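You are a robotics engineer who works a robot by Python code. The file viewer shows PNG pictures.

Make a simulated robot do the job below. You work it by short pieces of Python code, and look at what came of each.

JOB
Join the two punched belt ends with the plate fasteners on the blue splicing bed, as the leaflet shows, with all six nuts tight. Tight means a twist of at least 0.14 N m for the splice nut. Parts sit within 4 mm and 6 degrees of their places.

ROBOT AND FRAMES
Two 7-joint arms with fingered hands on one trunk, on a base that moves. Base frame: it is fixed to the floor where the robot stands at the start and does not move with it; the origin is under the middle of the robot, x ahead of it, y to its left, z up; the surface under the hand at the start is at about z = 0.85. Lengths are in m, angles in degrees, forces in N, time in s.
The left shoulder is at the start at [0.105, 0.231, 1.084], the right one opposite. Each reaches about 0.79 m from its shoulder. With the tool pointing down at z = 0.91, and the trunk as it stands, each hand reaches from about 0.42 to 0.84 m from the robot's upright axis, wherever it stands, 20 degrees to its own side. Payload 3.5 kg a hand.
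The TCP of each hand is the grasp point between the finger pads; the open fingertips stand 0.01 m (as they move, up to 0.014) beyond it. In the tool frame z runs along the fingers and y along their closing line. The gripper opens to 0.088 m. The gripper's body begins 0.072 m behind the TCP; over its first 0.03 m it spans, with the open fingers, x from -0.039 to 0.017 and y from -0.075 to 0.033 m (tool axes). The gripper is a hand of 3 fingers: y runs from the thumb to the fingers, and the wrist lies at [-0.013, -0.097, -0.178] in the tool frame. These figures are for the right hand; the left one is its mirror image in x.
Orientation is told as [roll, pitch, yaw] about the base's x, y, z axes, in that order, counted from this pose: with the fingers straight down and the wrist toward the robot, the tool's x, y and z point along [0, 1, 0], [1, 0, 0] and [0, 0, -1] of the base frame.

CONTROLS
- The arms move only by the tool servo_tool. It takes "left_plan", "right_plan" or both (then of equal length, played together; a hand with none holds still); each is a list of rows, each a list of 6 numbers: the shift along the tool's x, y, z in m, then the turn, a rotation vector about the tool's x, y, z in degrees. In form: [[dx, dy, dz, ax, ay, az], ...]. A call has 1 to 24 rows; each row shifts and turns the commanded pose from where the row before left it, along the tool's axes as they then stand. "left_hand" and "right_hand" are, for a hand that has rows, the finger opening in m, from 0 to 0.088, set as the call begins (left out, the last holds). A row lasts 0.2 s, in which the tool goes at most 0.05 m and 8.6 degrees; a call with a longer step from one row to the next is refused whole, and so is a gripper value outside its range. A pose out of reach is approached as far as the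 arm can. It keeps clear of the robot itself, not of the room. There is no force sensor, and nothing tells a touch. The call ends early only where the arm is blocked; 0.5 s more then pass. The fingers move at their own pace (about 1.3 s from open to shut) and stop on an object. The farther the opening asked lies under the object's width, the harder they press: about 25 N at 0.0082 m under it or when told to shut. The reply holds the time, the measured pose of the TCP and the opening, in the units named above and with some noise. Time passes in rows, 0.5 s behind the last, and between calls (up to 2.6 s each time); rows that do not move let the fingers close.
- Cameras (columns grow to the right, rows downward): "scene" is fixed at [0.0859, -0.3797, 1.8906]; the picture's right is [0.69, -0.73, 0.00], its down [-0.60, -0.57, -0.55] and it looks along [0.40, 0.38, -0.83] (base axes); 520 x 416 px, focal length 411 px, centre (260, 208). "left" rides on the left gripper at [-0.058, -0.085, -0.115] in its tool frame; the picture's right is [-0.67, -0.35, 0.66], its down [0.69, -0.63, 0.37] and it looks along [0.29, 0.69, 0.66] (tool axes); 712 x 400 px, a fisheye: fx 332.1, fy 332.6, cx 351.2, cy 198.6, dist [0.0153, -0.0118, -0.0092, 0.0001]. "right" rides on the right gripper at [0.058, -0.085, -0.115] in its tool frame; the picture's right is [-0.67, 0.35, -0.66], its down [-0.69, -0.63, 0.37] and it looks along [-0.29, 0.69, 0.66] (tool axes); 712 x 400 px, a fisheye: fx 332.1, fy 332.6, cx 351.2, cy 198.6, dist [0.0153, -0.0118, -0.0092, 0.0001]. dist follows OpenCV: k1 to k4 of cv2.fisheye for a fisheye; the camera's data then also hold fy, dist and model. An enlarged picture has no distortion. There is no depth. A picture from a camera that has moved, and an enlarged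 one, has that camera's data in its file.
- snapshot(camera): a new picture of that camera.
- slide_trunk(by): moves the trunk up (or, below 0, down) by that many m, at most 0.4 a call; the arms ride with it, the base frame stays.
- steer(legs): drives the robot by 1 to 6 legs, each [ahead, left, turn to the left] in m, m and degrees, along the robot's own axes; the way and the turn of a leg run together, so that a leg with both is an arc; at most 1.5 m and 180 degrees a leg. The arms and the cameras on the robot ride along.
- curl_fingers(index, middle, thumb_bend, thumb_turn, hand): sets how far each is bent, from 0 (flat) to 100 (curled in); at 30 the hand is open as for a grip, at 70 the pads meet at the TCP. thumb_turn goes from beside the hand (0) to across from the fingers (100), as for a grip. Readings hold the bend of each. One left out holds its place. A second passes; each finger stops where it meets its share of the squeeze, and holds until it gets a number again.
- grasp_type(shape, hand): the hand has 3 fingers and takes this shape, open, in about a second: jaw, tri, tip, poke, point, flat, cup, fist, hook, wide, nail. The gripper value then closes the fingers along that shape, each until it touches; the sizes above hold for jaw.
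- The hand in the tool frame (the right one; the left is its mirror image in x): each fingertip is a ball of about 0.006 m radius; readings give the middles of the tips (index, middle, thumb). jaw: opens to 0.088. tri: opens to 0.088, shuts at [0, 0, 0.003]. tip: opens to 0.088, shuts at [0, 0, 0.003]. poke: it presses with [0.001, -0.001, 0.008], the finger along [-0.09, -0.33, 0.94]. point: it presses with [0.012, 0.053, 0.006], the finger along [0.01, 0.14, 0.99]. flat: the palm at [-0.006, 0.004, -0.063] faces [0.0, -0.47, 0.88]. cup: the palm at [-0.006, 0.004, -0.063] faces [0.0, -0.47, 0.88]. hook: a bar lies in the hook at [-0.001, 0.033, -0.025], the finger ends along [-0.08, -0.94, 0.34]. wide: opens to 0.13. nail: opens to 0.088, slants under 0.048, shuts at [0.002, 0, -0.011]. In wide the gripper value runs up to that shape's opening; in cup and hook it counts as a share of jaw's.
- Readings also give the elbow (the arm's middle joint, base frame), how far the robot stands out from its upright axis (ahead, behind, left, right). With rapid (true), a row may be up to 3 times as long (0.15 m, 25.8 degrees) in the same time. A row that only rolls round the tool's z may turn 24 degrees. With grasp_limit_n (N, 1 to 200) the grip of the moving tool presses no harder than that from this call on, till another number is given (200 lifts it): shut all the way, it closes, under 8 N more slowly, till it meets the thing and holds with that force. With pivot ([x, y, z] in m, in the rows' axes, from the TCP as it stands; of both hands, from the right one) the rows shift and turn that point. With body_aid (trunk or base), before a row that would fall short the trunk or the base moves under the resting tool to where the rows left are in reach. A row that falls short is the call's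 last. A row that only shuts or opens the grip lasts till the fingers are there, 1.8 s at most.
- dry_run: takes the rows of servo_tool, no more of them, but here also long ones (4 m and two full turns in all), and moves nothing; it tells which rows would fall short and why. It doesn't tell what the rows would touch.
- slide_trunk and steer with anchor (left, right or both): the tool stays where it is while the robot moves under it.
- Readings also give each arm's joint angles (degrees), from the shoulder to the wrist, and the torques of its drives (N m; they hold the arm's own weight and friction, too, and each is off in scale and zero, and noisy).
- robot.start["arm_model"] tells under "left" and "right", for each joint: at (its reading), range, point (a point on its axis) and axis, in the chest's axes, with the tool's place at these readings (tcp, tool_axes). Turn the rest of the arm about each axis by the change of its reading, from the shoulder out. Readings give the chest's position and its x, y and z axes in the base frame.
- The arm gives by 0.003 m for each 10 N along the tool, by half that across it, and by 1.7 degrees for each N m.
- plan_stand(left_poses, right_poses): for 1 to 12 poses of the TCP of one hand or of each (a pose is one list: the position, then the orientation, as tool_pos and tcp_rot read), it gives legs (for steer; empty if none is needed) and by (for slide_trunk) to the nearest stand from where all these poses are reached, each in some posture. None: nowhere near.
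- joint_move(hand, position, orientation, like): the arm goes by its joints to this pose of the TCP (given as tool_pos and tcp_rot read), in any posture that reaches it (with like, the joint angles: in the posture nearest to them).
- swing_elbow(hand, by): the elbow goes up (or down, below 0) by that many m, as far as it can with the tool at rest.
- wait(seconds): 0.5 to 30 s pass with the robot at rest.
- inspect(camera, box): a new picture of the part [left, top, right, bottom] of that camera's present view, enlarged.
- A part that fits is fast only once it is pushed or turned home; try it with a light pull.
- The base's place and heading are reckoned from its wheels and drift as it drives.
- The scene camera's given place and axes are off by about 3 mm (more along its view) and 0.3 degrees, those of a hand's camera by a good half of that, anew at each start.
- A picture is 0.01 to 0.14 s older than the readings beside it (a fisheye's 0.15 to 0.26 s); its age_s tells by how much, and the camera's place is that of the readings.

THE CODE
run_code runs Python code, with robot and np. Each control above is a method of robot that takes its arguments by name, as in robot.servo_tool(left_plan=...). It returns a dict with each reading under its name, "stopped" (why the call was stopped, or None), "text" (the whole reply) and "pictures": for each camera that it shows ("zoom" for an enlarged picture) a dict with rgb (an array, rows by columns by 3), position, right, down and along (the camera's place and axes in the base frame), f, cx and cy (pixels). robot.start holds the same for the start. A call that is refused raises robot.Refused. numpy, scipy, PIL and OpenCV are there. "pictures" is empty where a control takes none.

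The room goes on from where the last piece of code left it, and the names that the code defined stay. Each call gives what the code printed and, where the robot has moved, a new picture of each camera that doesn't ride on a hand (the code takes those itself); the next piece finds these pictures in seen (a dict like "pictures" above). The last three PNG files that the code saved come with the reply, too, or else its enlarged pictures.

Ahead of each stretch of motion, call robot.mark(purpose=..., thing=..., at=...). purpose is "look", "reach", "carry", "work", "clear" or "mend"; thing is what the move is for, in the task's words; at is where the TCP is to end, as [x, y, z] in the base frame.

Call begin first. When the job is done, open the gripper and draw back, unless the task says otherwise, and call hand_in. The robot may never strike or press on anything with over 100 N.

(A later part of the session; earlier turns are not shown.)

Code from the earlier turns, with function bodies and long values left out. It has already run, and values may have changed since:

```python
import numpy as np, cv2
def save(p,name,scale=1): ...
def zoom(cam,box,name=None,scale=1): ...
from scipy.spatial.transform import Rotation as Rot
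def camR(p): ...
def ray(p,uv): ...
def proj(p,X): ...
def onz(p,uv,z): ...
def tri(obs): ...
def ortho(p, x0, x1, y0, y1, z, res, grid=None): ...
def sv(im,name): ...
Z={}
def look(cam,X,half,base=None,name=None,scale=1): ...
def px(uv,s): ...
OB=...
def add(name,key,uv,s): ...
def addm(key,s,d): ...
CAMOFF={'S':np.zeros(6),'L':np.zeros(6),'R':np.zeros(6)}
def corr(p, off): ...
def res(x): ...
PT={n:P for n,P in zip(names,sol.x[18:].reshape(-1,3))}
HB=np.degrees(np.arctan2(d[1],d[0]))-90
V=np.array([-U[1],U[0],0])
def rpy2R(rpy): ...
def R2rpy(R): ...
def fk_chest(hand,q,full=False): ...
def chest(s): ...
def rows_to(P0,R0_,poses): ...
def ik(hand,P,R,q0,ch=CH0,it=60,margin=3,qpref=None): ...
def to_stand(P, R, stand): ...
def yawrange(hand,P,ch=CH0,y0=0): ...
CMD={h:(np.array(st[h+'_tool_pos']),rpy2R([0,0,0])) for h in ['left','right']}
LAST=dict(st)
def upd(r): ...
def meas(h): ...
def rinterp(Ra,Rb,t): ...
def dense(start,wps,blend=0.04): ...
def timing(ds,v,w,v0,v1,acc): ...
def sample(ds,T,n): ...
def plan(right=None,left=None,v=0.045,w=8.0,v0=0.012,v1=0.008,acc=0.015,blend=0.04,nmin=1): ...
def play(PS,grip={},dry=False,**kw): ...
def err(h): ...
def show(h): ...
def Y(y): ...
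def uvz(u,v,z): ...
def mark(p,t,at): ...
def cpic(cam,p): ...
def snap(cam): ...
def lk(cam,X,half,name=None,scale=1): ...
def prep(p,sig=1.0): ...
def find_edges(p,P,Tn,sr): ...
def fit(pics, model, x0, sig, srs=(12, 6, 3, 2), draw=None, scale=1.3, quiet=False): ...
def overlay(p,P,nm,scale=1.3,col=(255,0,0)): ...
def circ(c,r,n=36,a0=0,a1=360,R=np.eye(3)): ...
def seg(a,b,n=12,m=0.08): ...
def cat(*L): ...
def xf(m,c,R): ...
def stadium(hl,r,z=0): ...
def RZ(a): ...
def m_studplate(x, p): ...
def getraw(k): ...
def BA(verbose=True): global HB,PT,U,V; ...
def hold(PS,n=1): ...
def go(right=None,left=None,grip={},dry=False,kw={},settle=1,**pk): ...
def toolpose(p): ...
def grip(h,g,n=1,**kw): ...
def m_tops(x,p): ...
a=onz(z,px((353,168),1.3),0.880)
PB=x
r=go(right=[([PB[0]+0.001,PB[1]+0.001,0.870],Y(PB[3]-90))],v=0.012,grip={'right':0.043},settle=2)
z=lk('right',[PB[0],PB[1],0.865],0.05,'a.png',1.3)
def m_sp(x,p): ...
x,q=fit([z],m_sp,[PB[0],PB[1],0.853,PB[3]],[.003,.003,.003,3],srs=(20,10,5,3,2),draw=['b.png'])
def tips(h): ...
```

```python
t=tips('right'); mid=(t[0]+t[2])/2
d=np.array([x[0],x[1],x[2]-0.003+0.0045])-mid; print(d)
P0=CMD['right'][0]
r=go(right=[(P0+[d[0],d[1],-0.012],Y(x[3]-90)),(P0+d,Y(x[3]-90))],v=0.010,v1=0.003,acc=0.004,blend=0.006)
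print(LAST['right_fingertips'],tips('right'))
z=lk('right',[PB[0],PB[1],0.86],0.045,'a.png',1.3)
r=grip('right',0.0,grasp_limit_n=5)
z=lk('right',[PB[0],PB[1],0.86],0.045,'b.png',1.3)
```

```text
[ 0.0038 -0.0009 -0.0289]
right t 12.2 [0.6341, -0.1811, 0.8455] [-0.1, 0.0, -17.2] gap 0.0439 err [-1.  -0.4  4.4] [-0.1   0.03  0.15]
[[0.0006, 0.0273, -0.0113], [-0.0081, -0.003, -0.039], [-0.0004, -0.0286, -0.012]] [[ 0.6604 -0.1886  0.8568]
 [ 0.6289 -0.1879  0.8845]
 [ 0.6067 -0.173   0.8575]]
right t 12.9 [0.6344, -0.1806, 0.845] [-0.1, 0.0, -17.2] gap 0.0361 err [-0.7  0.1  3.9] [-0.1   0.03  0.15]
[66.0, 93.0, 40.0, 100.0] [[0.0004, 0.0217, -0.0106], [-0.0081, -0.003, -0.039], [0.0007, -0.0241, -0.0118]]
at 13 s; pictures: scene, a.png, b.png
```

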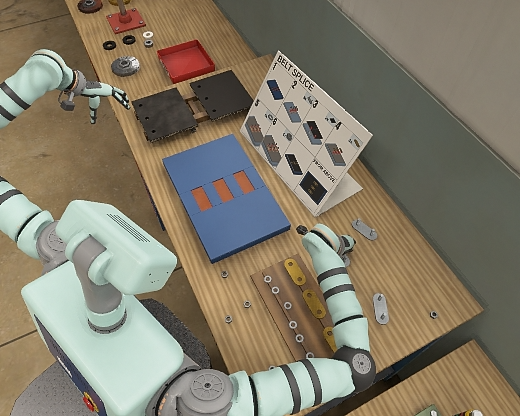

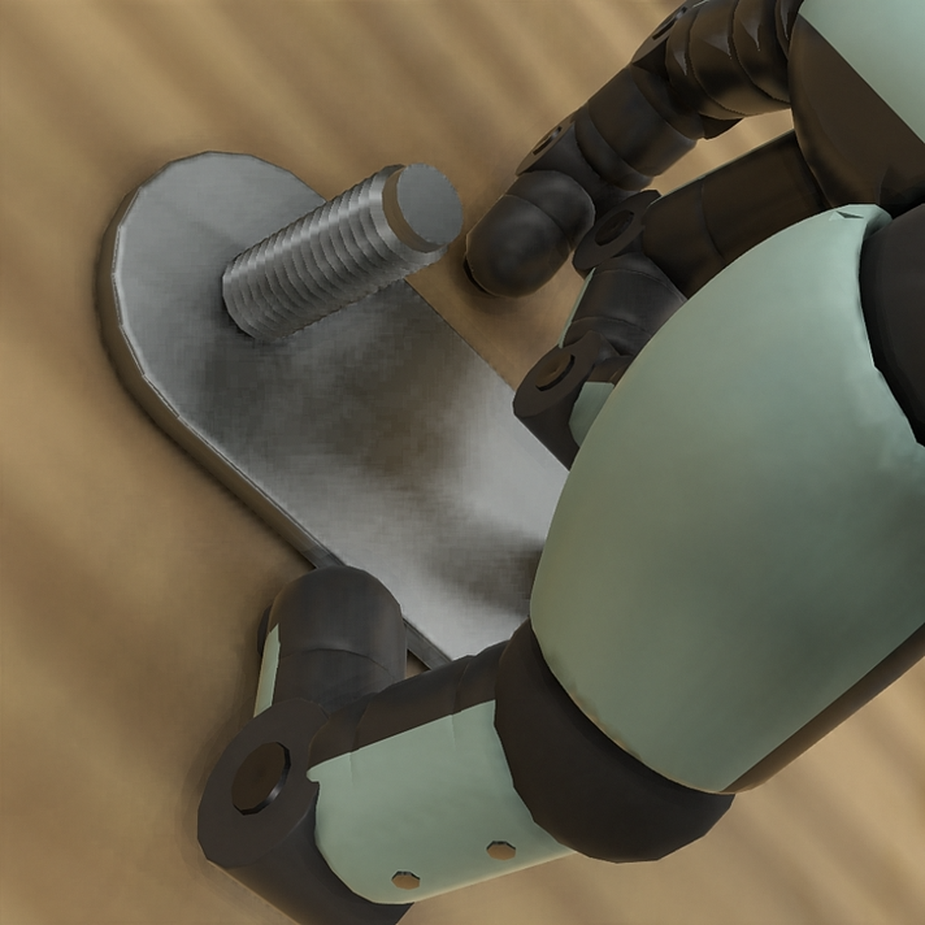

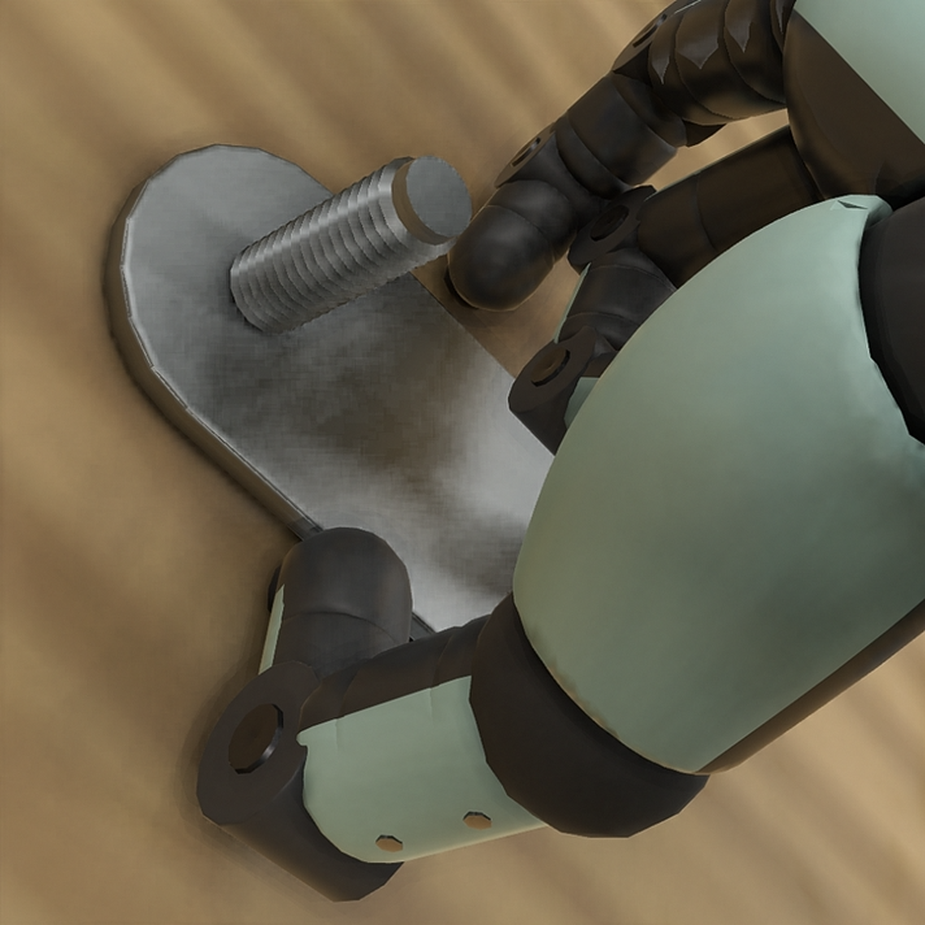

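```python
r=grip('right',0.0,n=3)
z=lk('right',[PB[0],PB[1],0.86],0.045,'a.png',1.3)
```

```text
right t 13.9 [0.6329, -0.1794, 0.8448] [0.1, 0.1, -17.2] gap 0.0292 err [-2.2  1.3  3.7] [0.13 0.07 0.15]
[70.0, 97.0, 46.0, 100.0] [[0.0013, 0.0186, -0.0108], [-0.0086, -0.003, -0.0455], [0.0009, -0.0224, -0.01]]
at 14 s; pictures: scene, a.png
```

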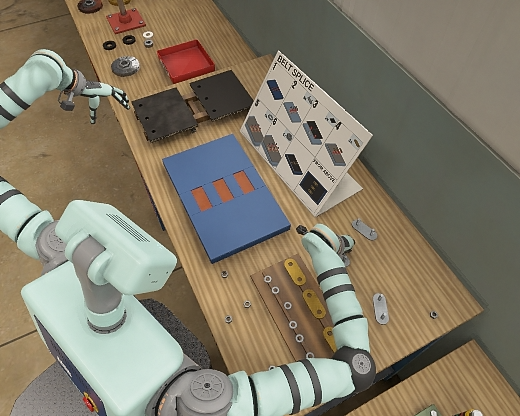

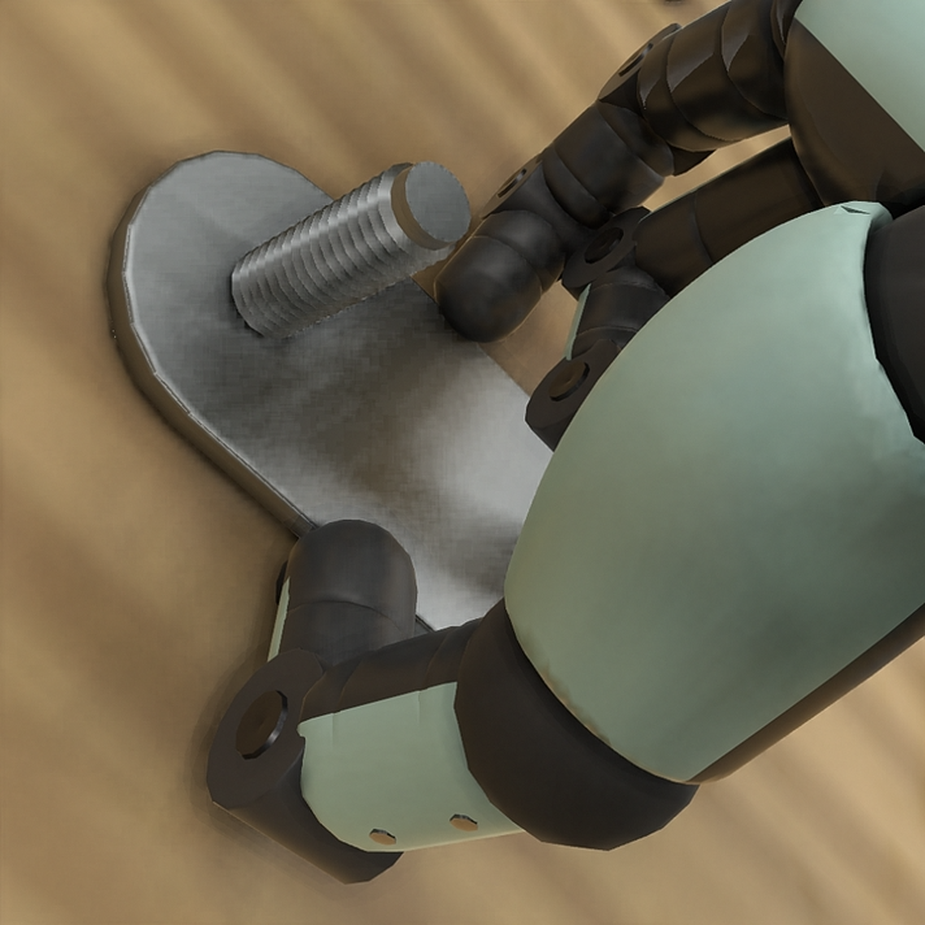

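```python
mark('carry','bottom plate with studs',uvz(0.5193,0.3788,0.875))
r=go(right=[(CMD['right'][0]+[0,0,0.024],CMD['right'][1])],v=0.008,v0=0.005,v1=0.008)
print(LAST['right_bend'],LAST['right_fingertips'])
z=lk('right',[PB[0],PB[1],0.88],0.05,'a.png',1.3)
def m_sp6(x,p): return xf(cat(circ([0.025,0,0.028],0.0039),stadium(0.025,0.0164,0)),x[:3],Rot.from_euler('xyz',[x[4],x[5],x[3]],degrees=True).as_matrix())
x6,q=fit([z],m_sp6,[0.6325,-0.180,0.8523+0.021,72.6,0,0],[.003,.003,.003,3,5,5],srs=(25,12,5,3,2),draw=['b.png']); print(x6)
```

```text
right t 15.0 [0.6335, -0.1805, 0.8672] [0.0, 0.2, -17.2] gap 0.0283 err [-1.6  0.2  2.1] [0.06 0.19 0.15]
[68.0, 99.0, 48.0, 100.0] [[0.0013, 0.0192, -0.0097], [-0.0068, -0.0017, -0.0478], [0.0011, -0.0221, -0.0116]]
fit inliers/total/med (55, 104, 0.12)
[ 0.6335 -0.1816  0.873  72.5211  0.0033  4.763 ]
at 15 s; pictures: scene, a.png, b.png
```

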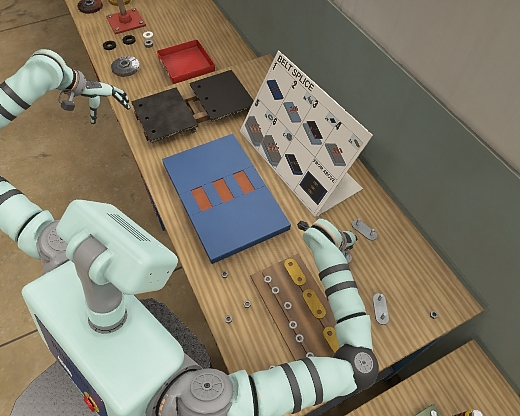

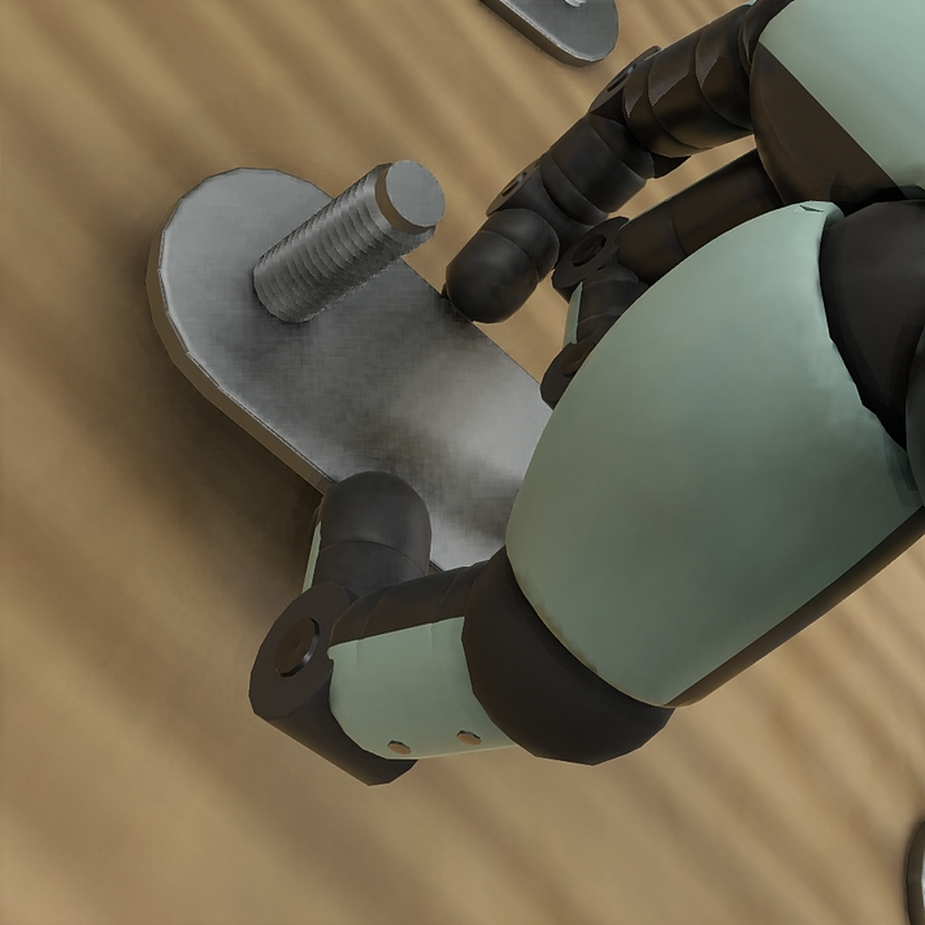

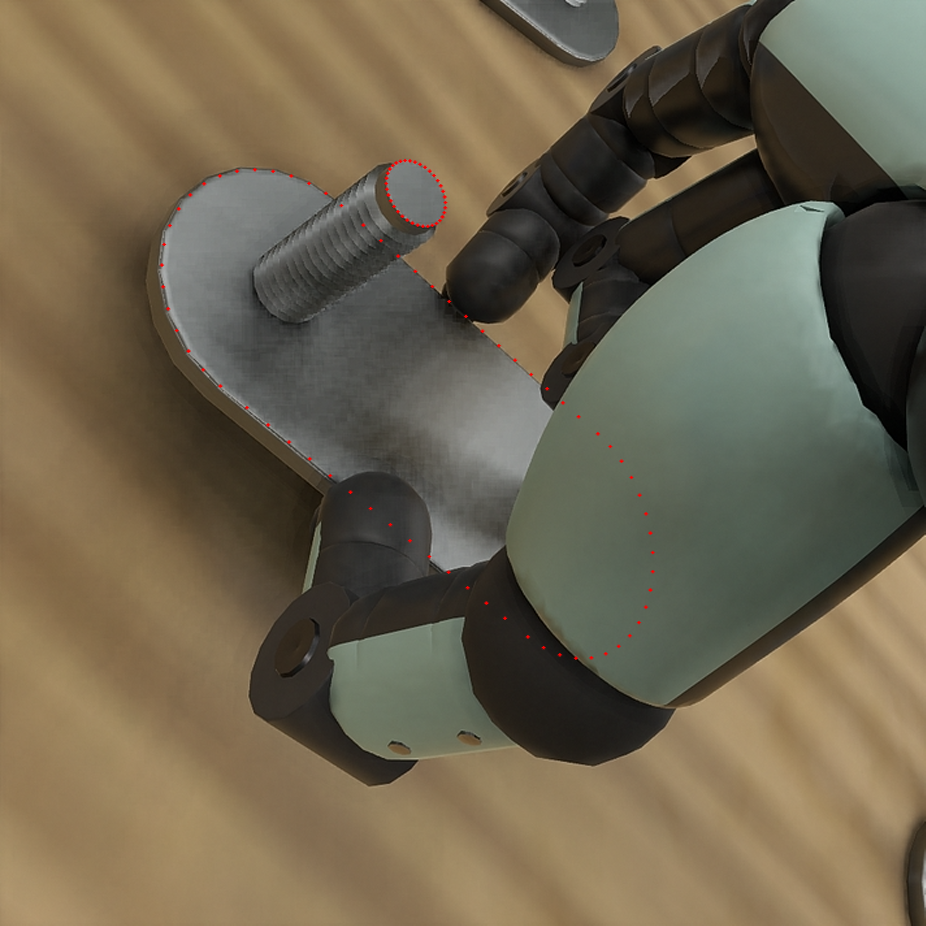

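```python
def yaw_of(h): return R2rpy(CMD[h][1])[2]
yw=yaw_of('right')+(HB+90-x6[3])
Pp=uvz(0.5193,0.3788,0.892)+[0.0016,0.001,0]
wps=[(CMD['right'][0]+[-0.005,0,0.04],Y(yaw_of('right'))),(uvz(0.56,0.14,0.915),Y(yw)),(Pp+[0,0,0.02],Y(yw)),(Pp,Y(yw))]
go(right=wps,v=0.03,acc=0.008,v0=0.008,v1=0.004,blend=[0.03,0.06,0.02],dry=True)
r=go(right=wps,v=0.03,acc=0.008,v0=0.008,v1=0.004,blend=[0.03,0.06,0.02],settle=2)
print(LAST['right_fingertips'])
z=lk('right',uvz(0.5193,0.3888,0.89),0.06,'a.png',1.3)
zl=lk('left',uvz(0.5193,0.3788,0.89),0.06,'b.png',1.3)
zs=lk('scene',uvz(0.5193,0.3788,0.89),0.1,'c.png',2)
```

```text
18 rows: ["right hand would fall short: row 15, 16 (row 15: the arm would meet the robot's body; short by 0.017 m and 0.0 degrees; no clear posture reaches the last pose from here; it does with the base 0.1 m ahead and 0.0 to the left; it does with the tool turned by [28.0, -10.0, 0.0] degrees about the base axes; with body_aid the robot looks for a place from which the rows are in reach)"]
clock: 19.2
left_tool_pos: [0.4201, 0.4821, 1.099]
left_tcp_rot: [-0.2, 0.0, -9.9]
left_finger_gap: 0.0875
left_shape: jaw
left_bend: [30.0, 30.0, 30.0, 97.0]
left_fingertips: [[-0.0058, 0.0481, 0.0023], [0.0095, 0.0497, 0.0038], [-0.0003, -0.0499, 0.0013]]
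left_joint angles: [93.6, 127.1, -61.5, 104.2, 142.2, -82.8, 19.6]
left_joint torques: [3.88, 3.16, 8.15, -3.07, -0.07, 0.36, 0.01]
left_elbow: [0.052, 0.5126, 1.1853]
right_tool_pos: [0.6131, 0.1531, 0.9124]
right_tcp_rot: [-0.2, 0.3, -19.9]
right_finger_gap: 0.0283
right_shape: nail
right_bend: [70.0, 99.0, 47.0, 100.0]
right_fingertips: [[0.0022, 0.0191, -0.0108], [-0.0068, -0.0017, -0.0478], [0.0011, -0.0221, -0.0116]]
right_joint angles: [110.6, -4.6, -65.6, 37.0, 82.2, -108.0, 117.4]
right_joint torques: [15.42, 5.06, 3.32, 0.56, -0.4, -0.17, 0.05]
right_elbow: [0.3602, -0.0704, 1.0802]
right hand out of reach, approached as far as the arm can: row 15 (row 15: the arm would meet the robot's body; short by 0.018 m and 0.0 degrees)
right joints allow a turn about the tool's z of: [0.0, -100.0]
trunk travel left (down, up): [-0.15, 0.305]
robot x, y, heading: [0.0011, 0.0008, -0.2]
stands out: [0.665, 0.234, 0.588, 0.313]
chest position: [0.0457, 0.0025, 1.0683]
chest axes: [[0.9697, -0.0006, -0.2441], [0.0, 1.0, -0.0024], [0.2441, 0.0023, 0.9697]]
Traceback (most recent call last):
  File "code28", line 7, in <module>
    r=go(right=wps,v=0.03,acc=0.008,v0=0.008,v1=0.004,blend=[0.03,0.06,0.02],settle=2)
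  File "code20", line 5, in go
    r=play(hold(plan(right,left,**pk),settle),grip,dry,**kw)
  File "code15", line 53, in play
    print(r['text']); raise RuntimeError('move ended short')
                      ^^^^^^^^^^^^^^^^^^^^^^^^^^^^^^^^^^^^^^
RuntimeError: move ended short
at 19 s; pictures: scene
```

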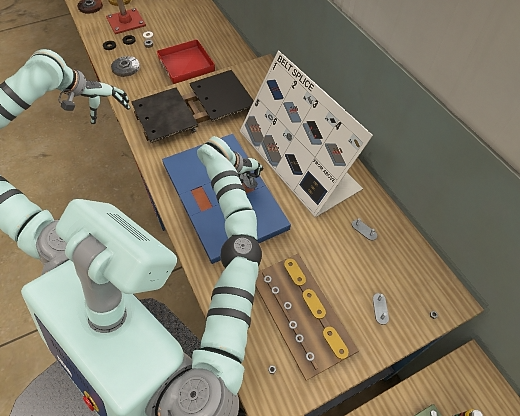

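```python
CMD['right']=(meas('right')[0]-np.array([-0.0016,0.0002,0.002]),Y(yw))
save(snap('right'),'a.png',1.5)
zoom('left',[420,180,712,400],'b.png',1.3)
zoom('scene',[0,180,260,416],'c.png',2)
poses=[list(uvz(u,0.3788,0.88))+[0,0,-20] for u in (0.3793,0.4493,0.5193)]+[[0.747,-0.186,0.845,0,0,-1.5],[0.58,-0.357,0.845,0,0,-45],[0.747,-0.186,0.90,0,0,-1.5]]
r=robot.plan_stand(right_poses=[[float(a) for a in p] for p in poses]); print(r['text'])
```

```text
legs: [[0.15, 0.075, 0.0]]
by: 0.0
at 19 s; pictures: scene, a.png, b.png, c.png
```

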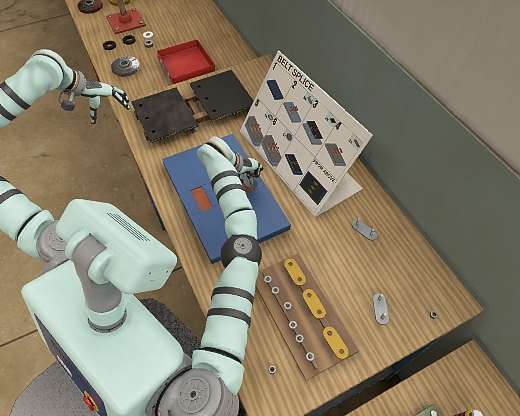

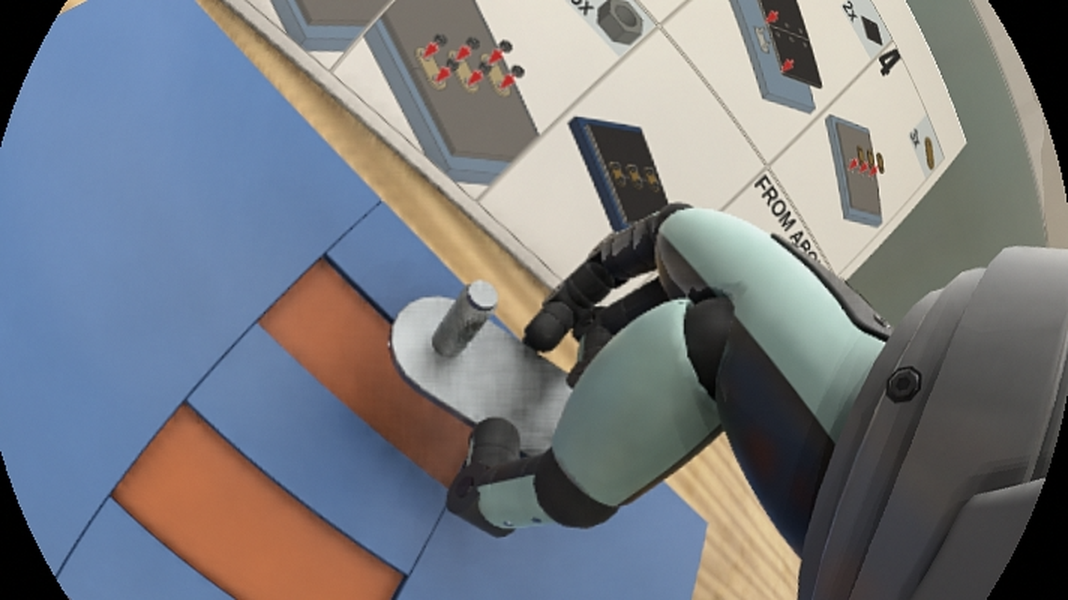

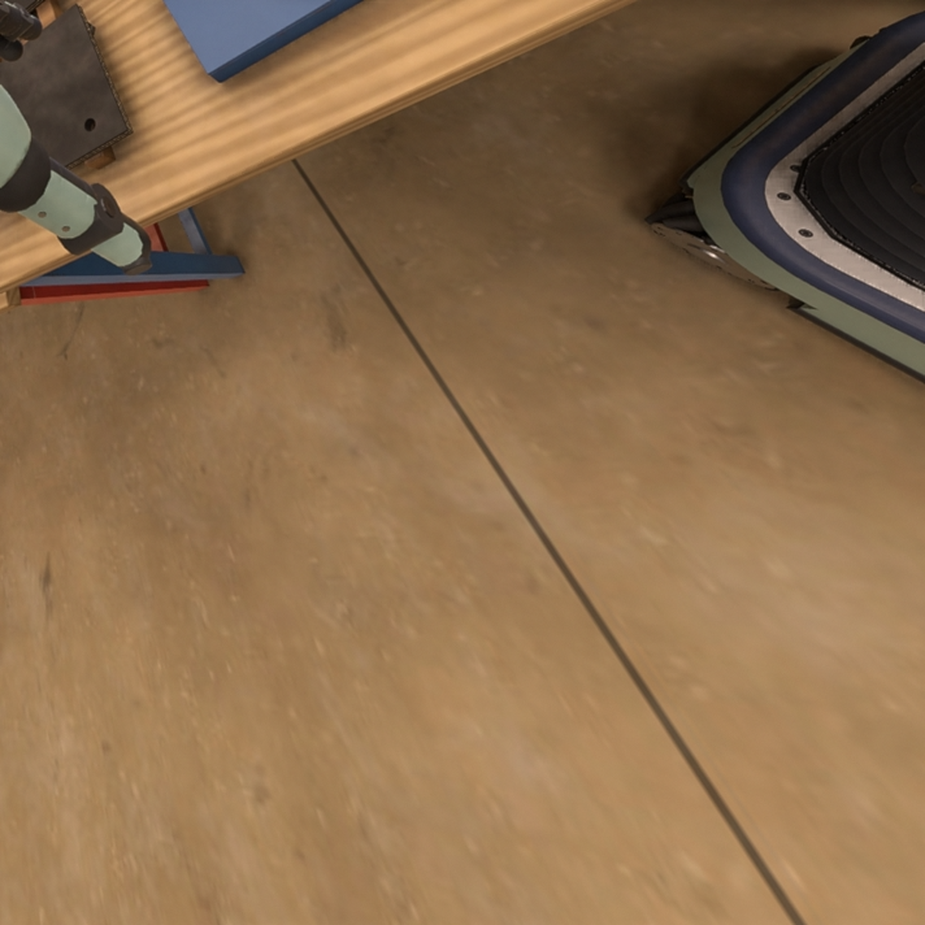

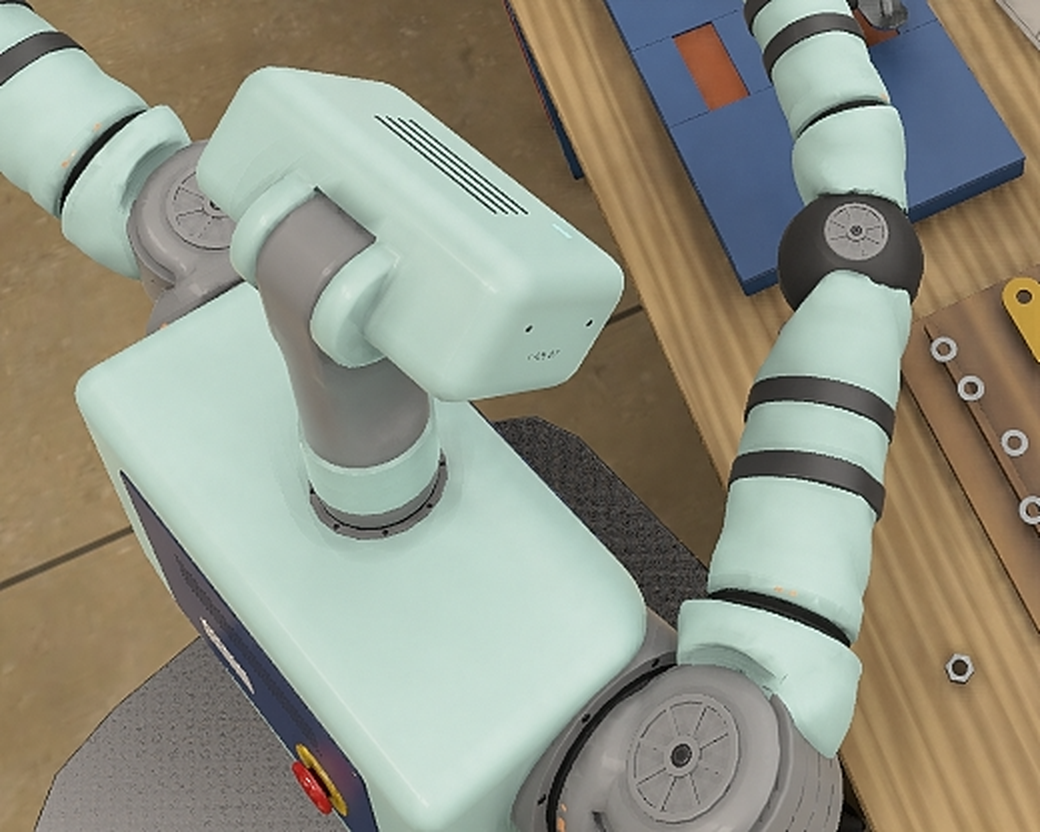

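```python
C2=onz(corr(Z['S_stud3'],CAMOFF['S']),OB['C2'][0][1],0.8812); PT['C2']=C2; dC=PT['C1']-C2; print(C2,np.linalg.norm(dC),np.degrees(np.arctan2(dC[1],dC[0])))
def drychk(hand,poses,stand=None,verbose=True):
    ps=[to_stand(P,R,stand) if stand is not None else (np.array(P),R) for P,R in poses]
    r=robot.dry_run(**{hand+'_plan':rows_to(*CMD[hand],ps)}); t=r['text'].split('\n')[0]
    return t
for stand in [(0.05,0.14,0),(0.07,0.19,0)]:
    Pp=lambda u,z:(uvz(u,0.3788,z),Y(-20))
    A_=lambda z:([0.747,-0.186,z],Y(-1.5)); C_=lambda z:([0.58,-0.357,z],Y(-46))
    print(stand,drychk('right',[(uvz(0.52,0.2,0.92)+[0.05,0.14,0],Y(-20)),Pp(0.5193,0.9),Pp(0.5193,0.875),Pp(0.5193,0.93),A_(0.92),A_(0.842),A_(0.92),Pp(0.4493,0.92),Pp(0.4493,0.875),Pp(0.4493,0.93),C_(0.92),C_(0.842),C_(0.92),Pp(0.3793,0.92),Pp(0.3793,0.875)],stand))
zl=lk('left',[0.3,0.2,0.3],0.35,'a.png',1.3)
sv(ortho(snap('left'),-0.1,0.9,-0.2,1.1,0.0,0.0015,0.1),'b.png')
```

```text
[ 0.5614 -0.3727  0.8812] 0.049948040700385055 42.35283919237704
(0.05, 0.14, 0) every row is in reach
(0.07, 0.19, 0) every row is in reach
at 19 s; pictures: scene, a.png, b.png
```

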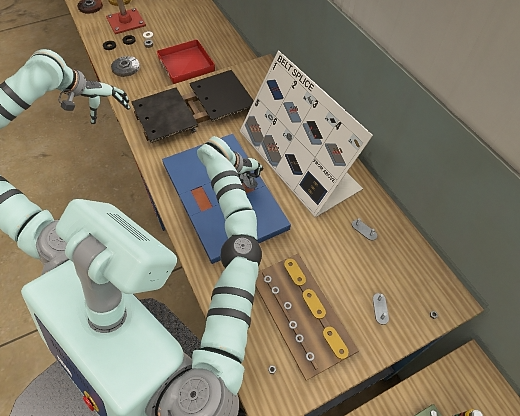

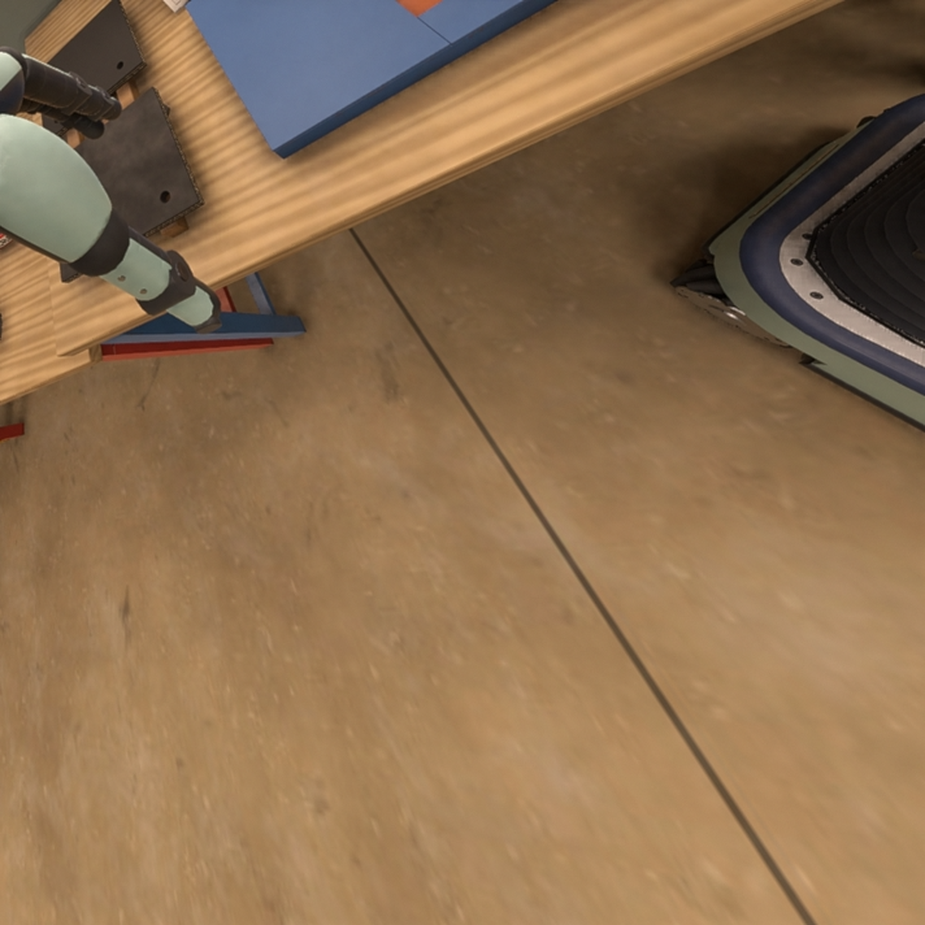

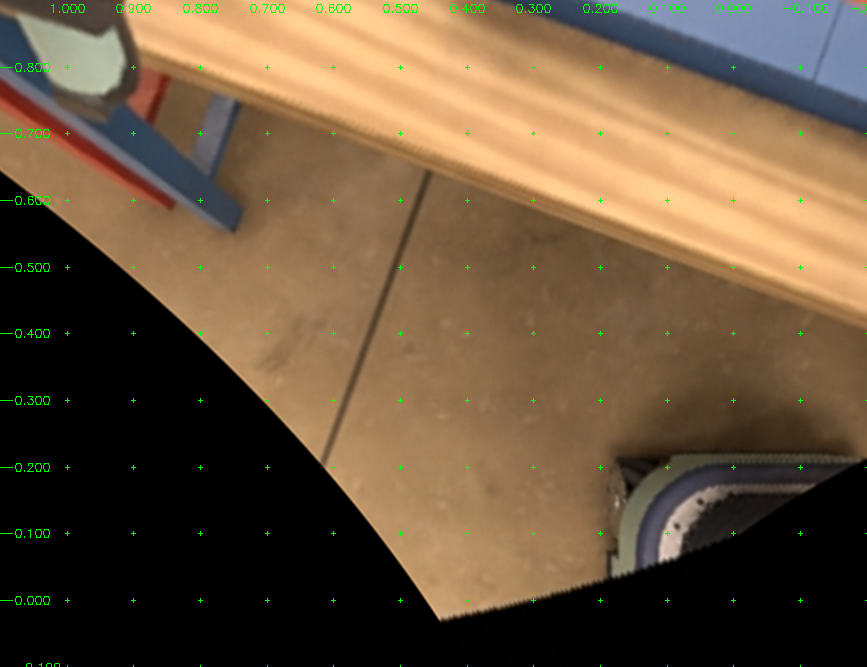

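```python
mark('carry','bottom plate with studs',uvz(0.5193,0.3788,0.875))
r=upd(robot.steer(legs=[[0.055,0.16,0]],anchor='right')); print(r['text'])
for h in ['left','right']: 
    P,R=meas(h); CMD[h]=(P,Y(LAST[h+'_tcp_rot'][2]))
z=lk('right',uvz(0.5193,0.3788,0.89),0.07,'a.png',1.3)
```

```text
clock: 23.2
left_tool_pos: [0.4731, 0.6448, 1.0992]
left_tcp_rot: [-0.2, 0.0, -9.6]
left_finger_gap: 0.0875
left_shape: jaw
left_bend: [30.0, 30.0, 30.0, 97.0]
left_fingertips: [[-0.0058, 0.0481, 0.0023], [0.0095, 0.0497, 0.0038], [-0.0003, -0.0499, 0.0013]]
left_joint angles: [93.7, 127.2, -61.4, 104.0, 142.4, -83.0, 19.5]
left_joint torques: [3.59, 2.89, 8.23, -3.07, -0.07, 0.4, 0.0]
left_elbow: [0.1041, 0.6705, 1.1822]
right_tool_pos: [0.6127, 0.1558, 0.9118]
right_tcp_rot: [-0.2, 0.2, -19.7]
right_finger_gap: 0.0283
right_shape: nail
right_bend: [70.0, 99.0, 47.0, 100.0]
right_fingertips: [[0.0022, 0.0191, -0.0108], [-0.0068, -0.0017, -0.0478], [0.0002, -0.0216, -0.0113]]
right_joint angles: [100.4, 33.5, -70.2, 97.9, 99.5, -126.4, 145.6]
right_joint torques: [14.8, 3.79, 5.95, -0.13, -0.35, -0.34, 0.03]
right_elbow: [0.4613, -0.1077, 1.081]
trunk travel left (down, up): [-0.15, 0.305]
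robot x, y, heading: [0.0551, 0.1595, -0.2]
stands out: [0.61, 0.253, 0.588, 0.323]
chest position: [0.1036, 0.1627, 1.0668]
chest axes: [[0.9693, 0.0037, -0.2457], [-0.0043, 1.0, -0.002], [0.2457, 0.0029, 0.9694]]
at 23 s; pictures: scene, a.png
```

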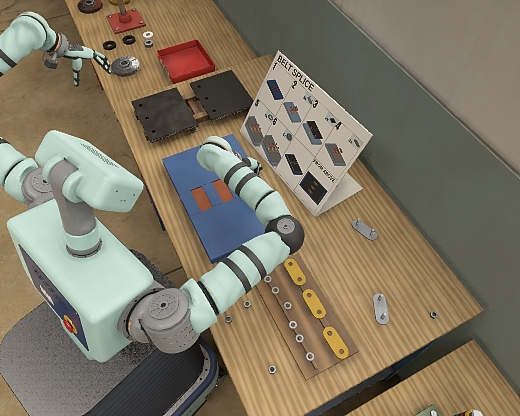

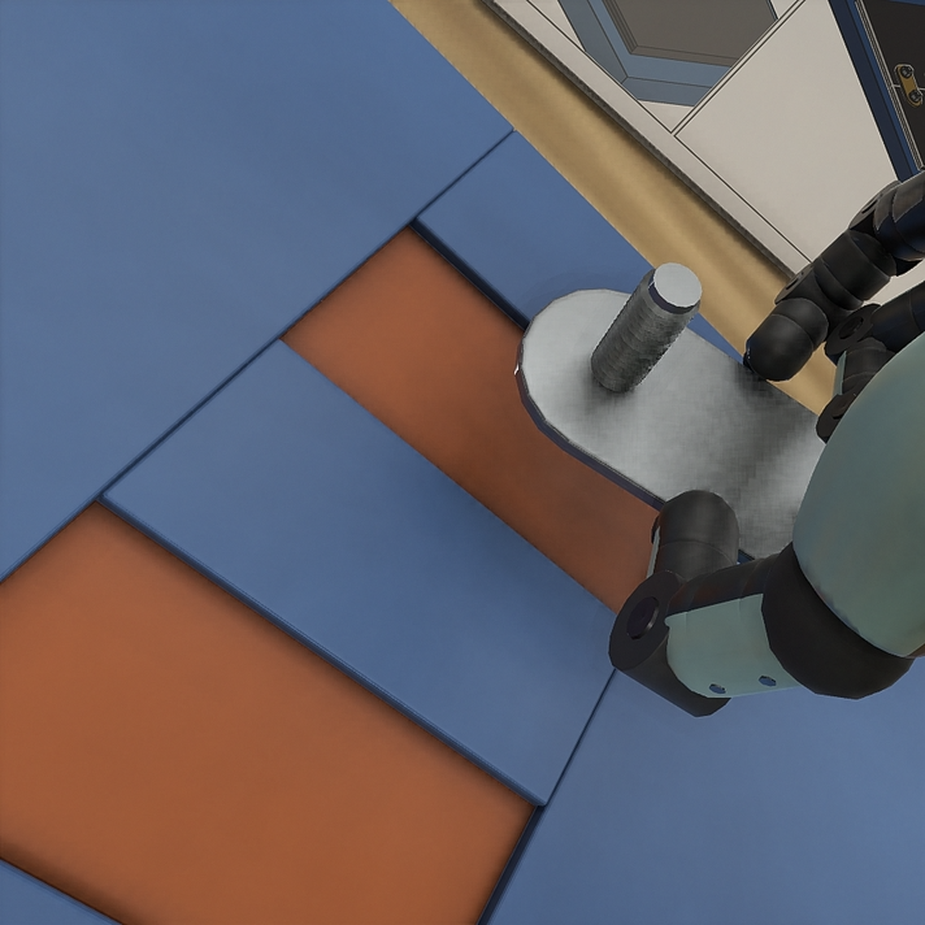

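```python
def E3(x): return Rot.from_euler('xyz',[x[4],x[5],x[3]],degrees=True).as_matrix()
def m_bed(x,p):
    L=[]
    for c in (-0.07,0,0.07):
        L+=[seg([c-0.0182,-0.043,0],[c-0.0182,0.043,0],16),seg([c+0.0182,-0.043,0],[c+0.0182,0.043,0],16)]
    L+=[seg([-0.125,0.043,0],[0.125,0.043,0],50,0.01),seg([-0.125,-0.043,0],[0.125,-0.043,0],50,0.01),seg([0.125,-0.1,0],[0.125,0.2,0],40)]
    return xf(cat(*L),x[:3],RZ(x[3]))
BED=np.r_[uvz(0.4493,0.3788,0.8796),HB]
xb,q=fit([z],m_bed,BED,[.004,.004,.002,0.7],srs=(25,12,6,3,2),draw=['a.png']); print(xb,xb-BED)
P,R=meas('right')
x6,q=fit([z],m_sp6,list(P+[0,-0.001,0.006])+[70,0,4.7],[.003,.003,.003,3,5,5],srs=(25,12,5,3,2),draw=['b.png']); print(x6)
```

```text
fit inliers/total/med (55, 236, 0.36)
[  0.5519   0.2022   0.8793 -19.966 ] [ 0.0002 -0.0003 -0.0003  0.0104]
fit inliers/total/med (17, 104, 0.38)
[ 0.6108  0.1535  0.9186 77.0384 -0.4296  4.818 ]
at 23 s; pictures: a.png, b.png
```

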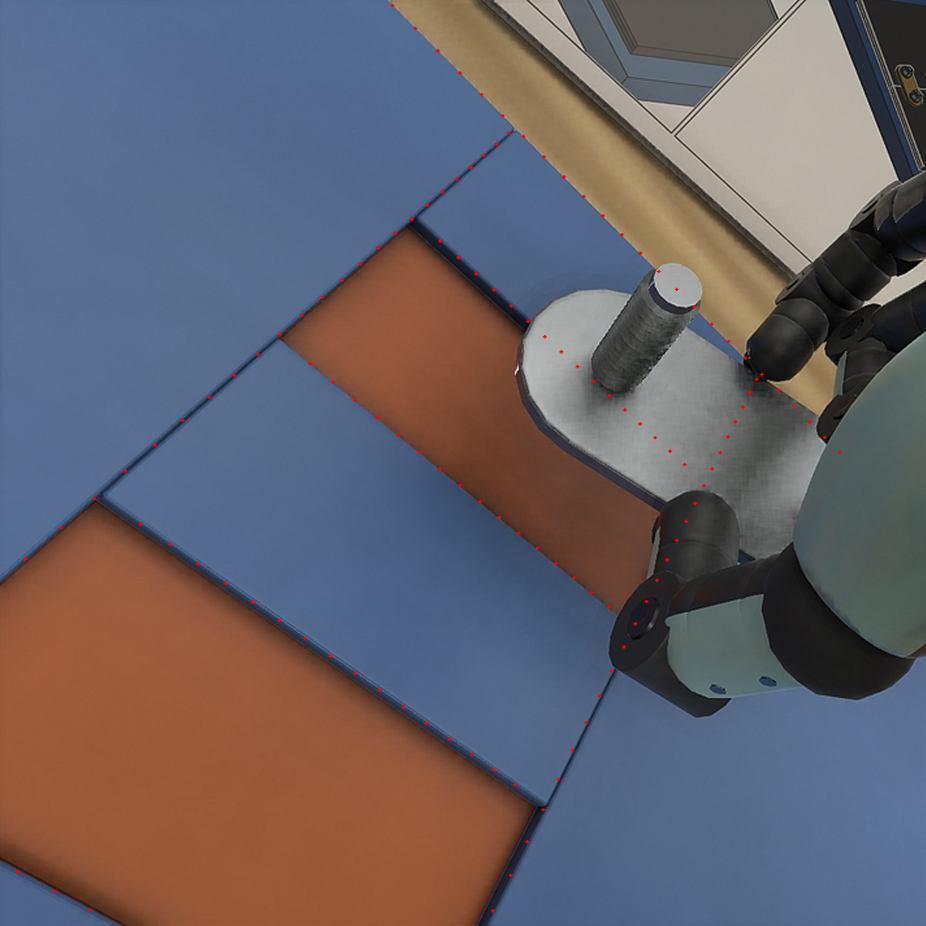

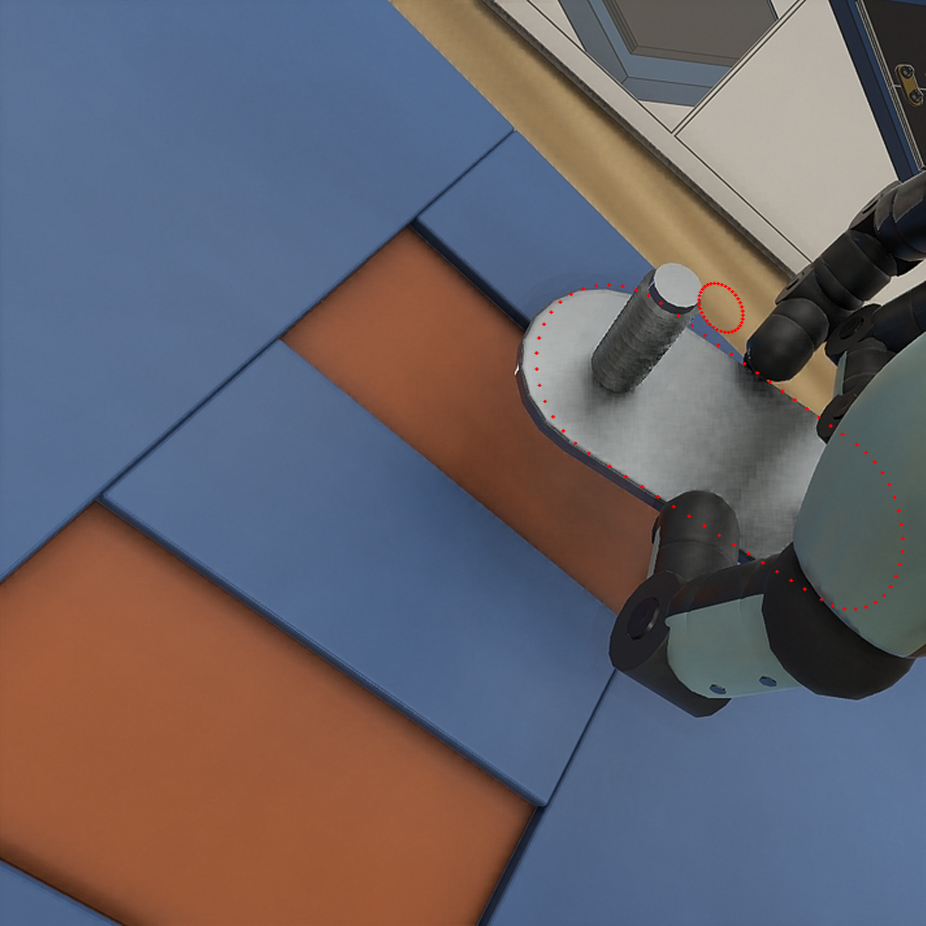

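```python
def multifit(pics,model,starts,sig,srs=(20,10,5,3,2),draw=None):
    best=None
    for s0 in starts:
        try: x,q=fit(pics,model,s0,sig,srs,quiet=True)
        except Exception as e: continue
        if best is None or q[0]>best[1][0]: best=(x,q)
    x,q=fit(pics,model,best[0],sig,(3,2,2),draw=draw); return x,q
zz=lk('right',P+[0,0.01,0.01],0.045)
x6,q=multifit([zz],m_sp6,[list(P+[0,-0.001,0.006])+[70,0,t] for t in (5,9,13,17,21)],[.003,.003,.003,3,5,5],draw=['b.png']); print(x6)
```

```text
fit inliers/total/med (55, 104, 0.16)
[ 0.611   0.1546  0.9185 70.7875 -0.9629 15.5155]
at 23 s; pictures: b.png
```

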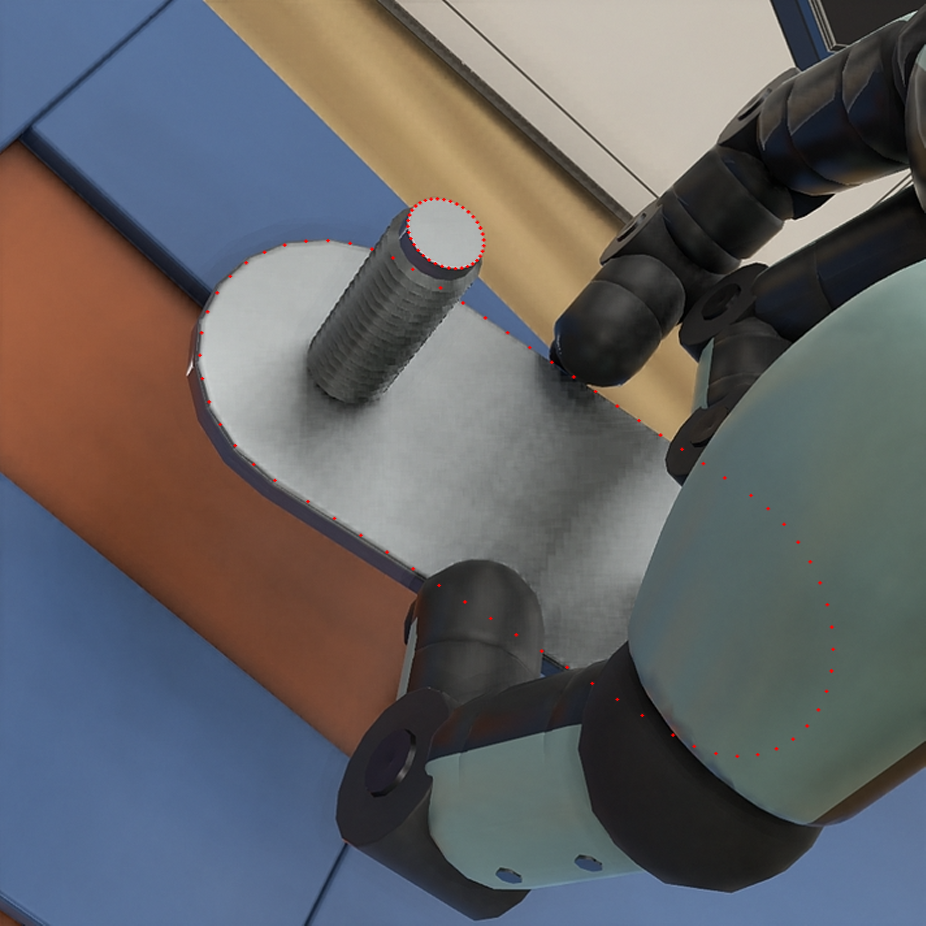

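```python
def go(right=None,left=None,grip={},dry=False,kw={},settle=1,check=True,**pk):
    PS=hold(plan(right,left,**pk),settle)
    if dry: return play(PS,dry=True)
    if check:
        n=len(next(iter(PS.values()))); idx=list(range(n)) if n<=24 else list(np.linspace(0,n-1,24).round().astype(int))
        t=robot.dry_run(**{h+'_plan':rows_to(*CMD[h],[PS[h][i] for i in idx]) for h in PS})['text']
        if 'short' in t: print(t); raise RuntimeError('dry run: not in reach, nothing moved')
    r=play(PS,grip,False,**kw)
    for h,wp in [('right',right),('left',left)]:
        if wp: show(h)
    return r
def pocket(xb,i): return np.array(xb[:3])+RZ(xb[3])@[0.07*(i-2),0,0]
d=pocket(xb,3)+[0,0,0.0038]-x6[:3]; print(d)
P0=CMD['right'][0]; Rn=RZ(xb[3]+90-x6[3])@CMD['right'][1]
r=go(right=[(P0+[d[0],d[1],-0.008],Rn),(P0+d,Rn)],v=0.012,v0=0.006,v1=0.002,acc=0.004,blend=0.01,settle=2)
z=lk('right',pocket(xb,3)+V*0.01,0.055,'a.png',1.3); print(tips('right'))
xb2,q=fit([z],m_bed,xb,[.002,.002,.002,0.3],srs=(12,6,3,2)); print(xb2)
P,R=meas('right')
x6,q=multifit([z],m_sp6,[list(P+[-0.001,-0.001,0.006])+[70,0,t] for t in (0,4,8,12)],[.003,.003,.003,3,5,5],draw=['b.png']); print(x6,RZ(-xb2[3])@(x6[:3]-pocket(xb2,3)))
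```

```text
[ 0.0067  0.0236 -0.0354]
right t 25.5 [0.6198, 0.1801, 0.877] [-0.2, 0.2, -20.2] gap 0.0282 err [0.4 0.7 0.6] [-0.12  0.26  0.25]
[[0.6385 0.1756 0.8877]
 [0.6161 0.1744 0.9248]
 [0.5996 0.1878 0.8884]]
fit inliers/total/med (44, 236, 0.22)
[  0.552    0.2025   0.88   -19.5512]
fit inliers/total/med (59, 104, 0.12)
[ 0.6187  0.1792  0.8836 70.6447 -0.8474  5.0559] [0.0006 0.0004 0.0037]
at 25 s; pictures: scene, a.png, b.png
```

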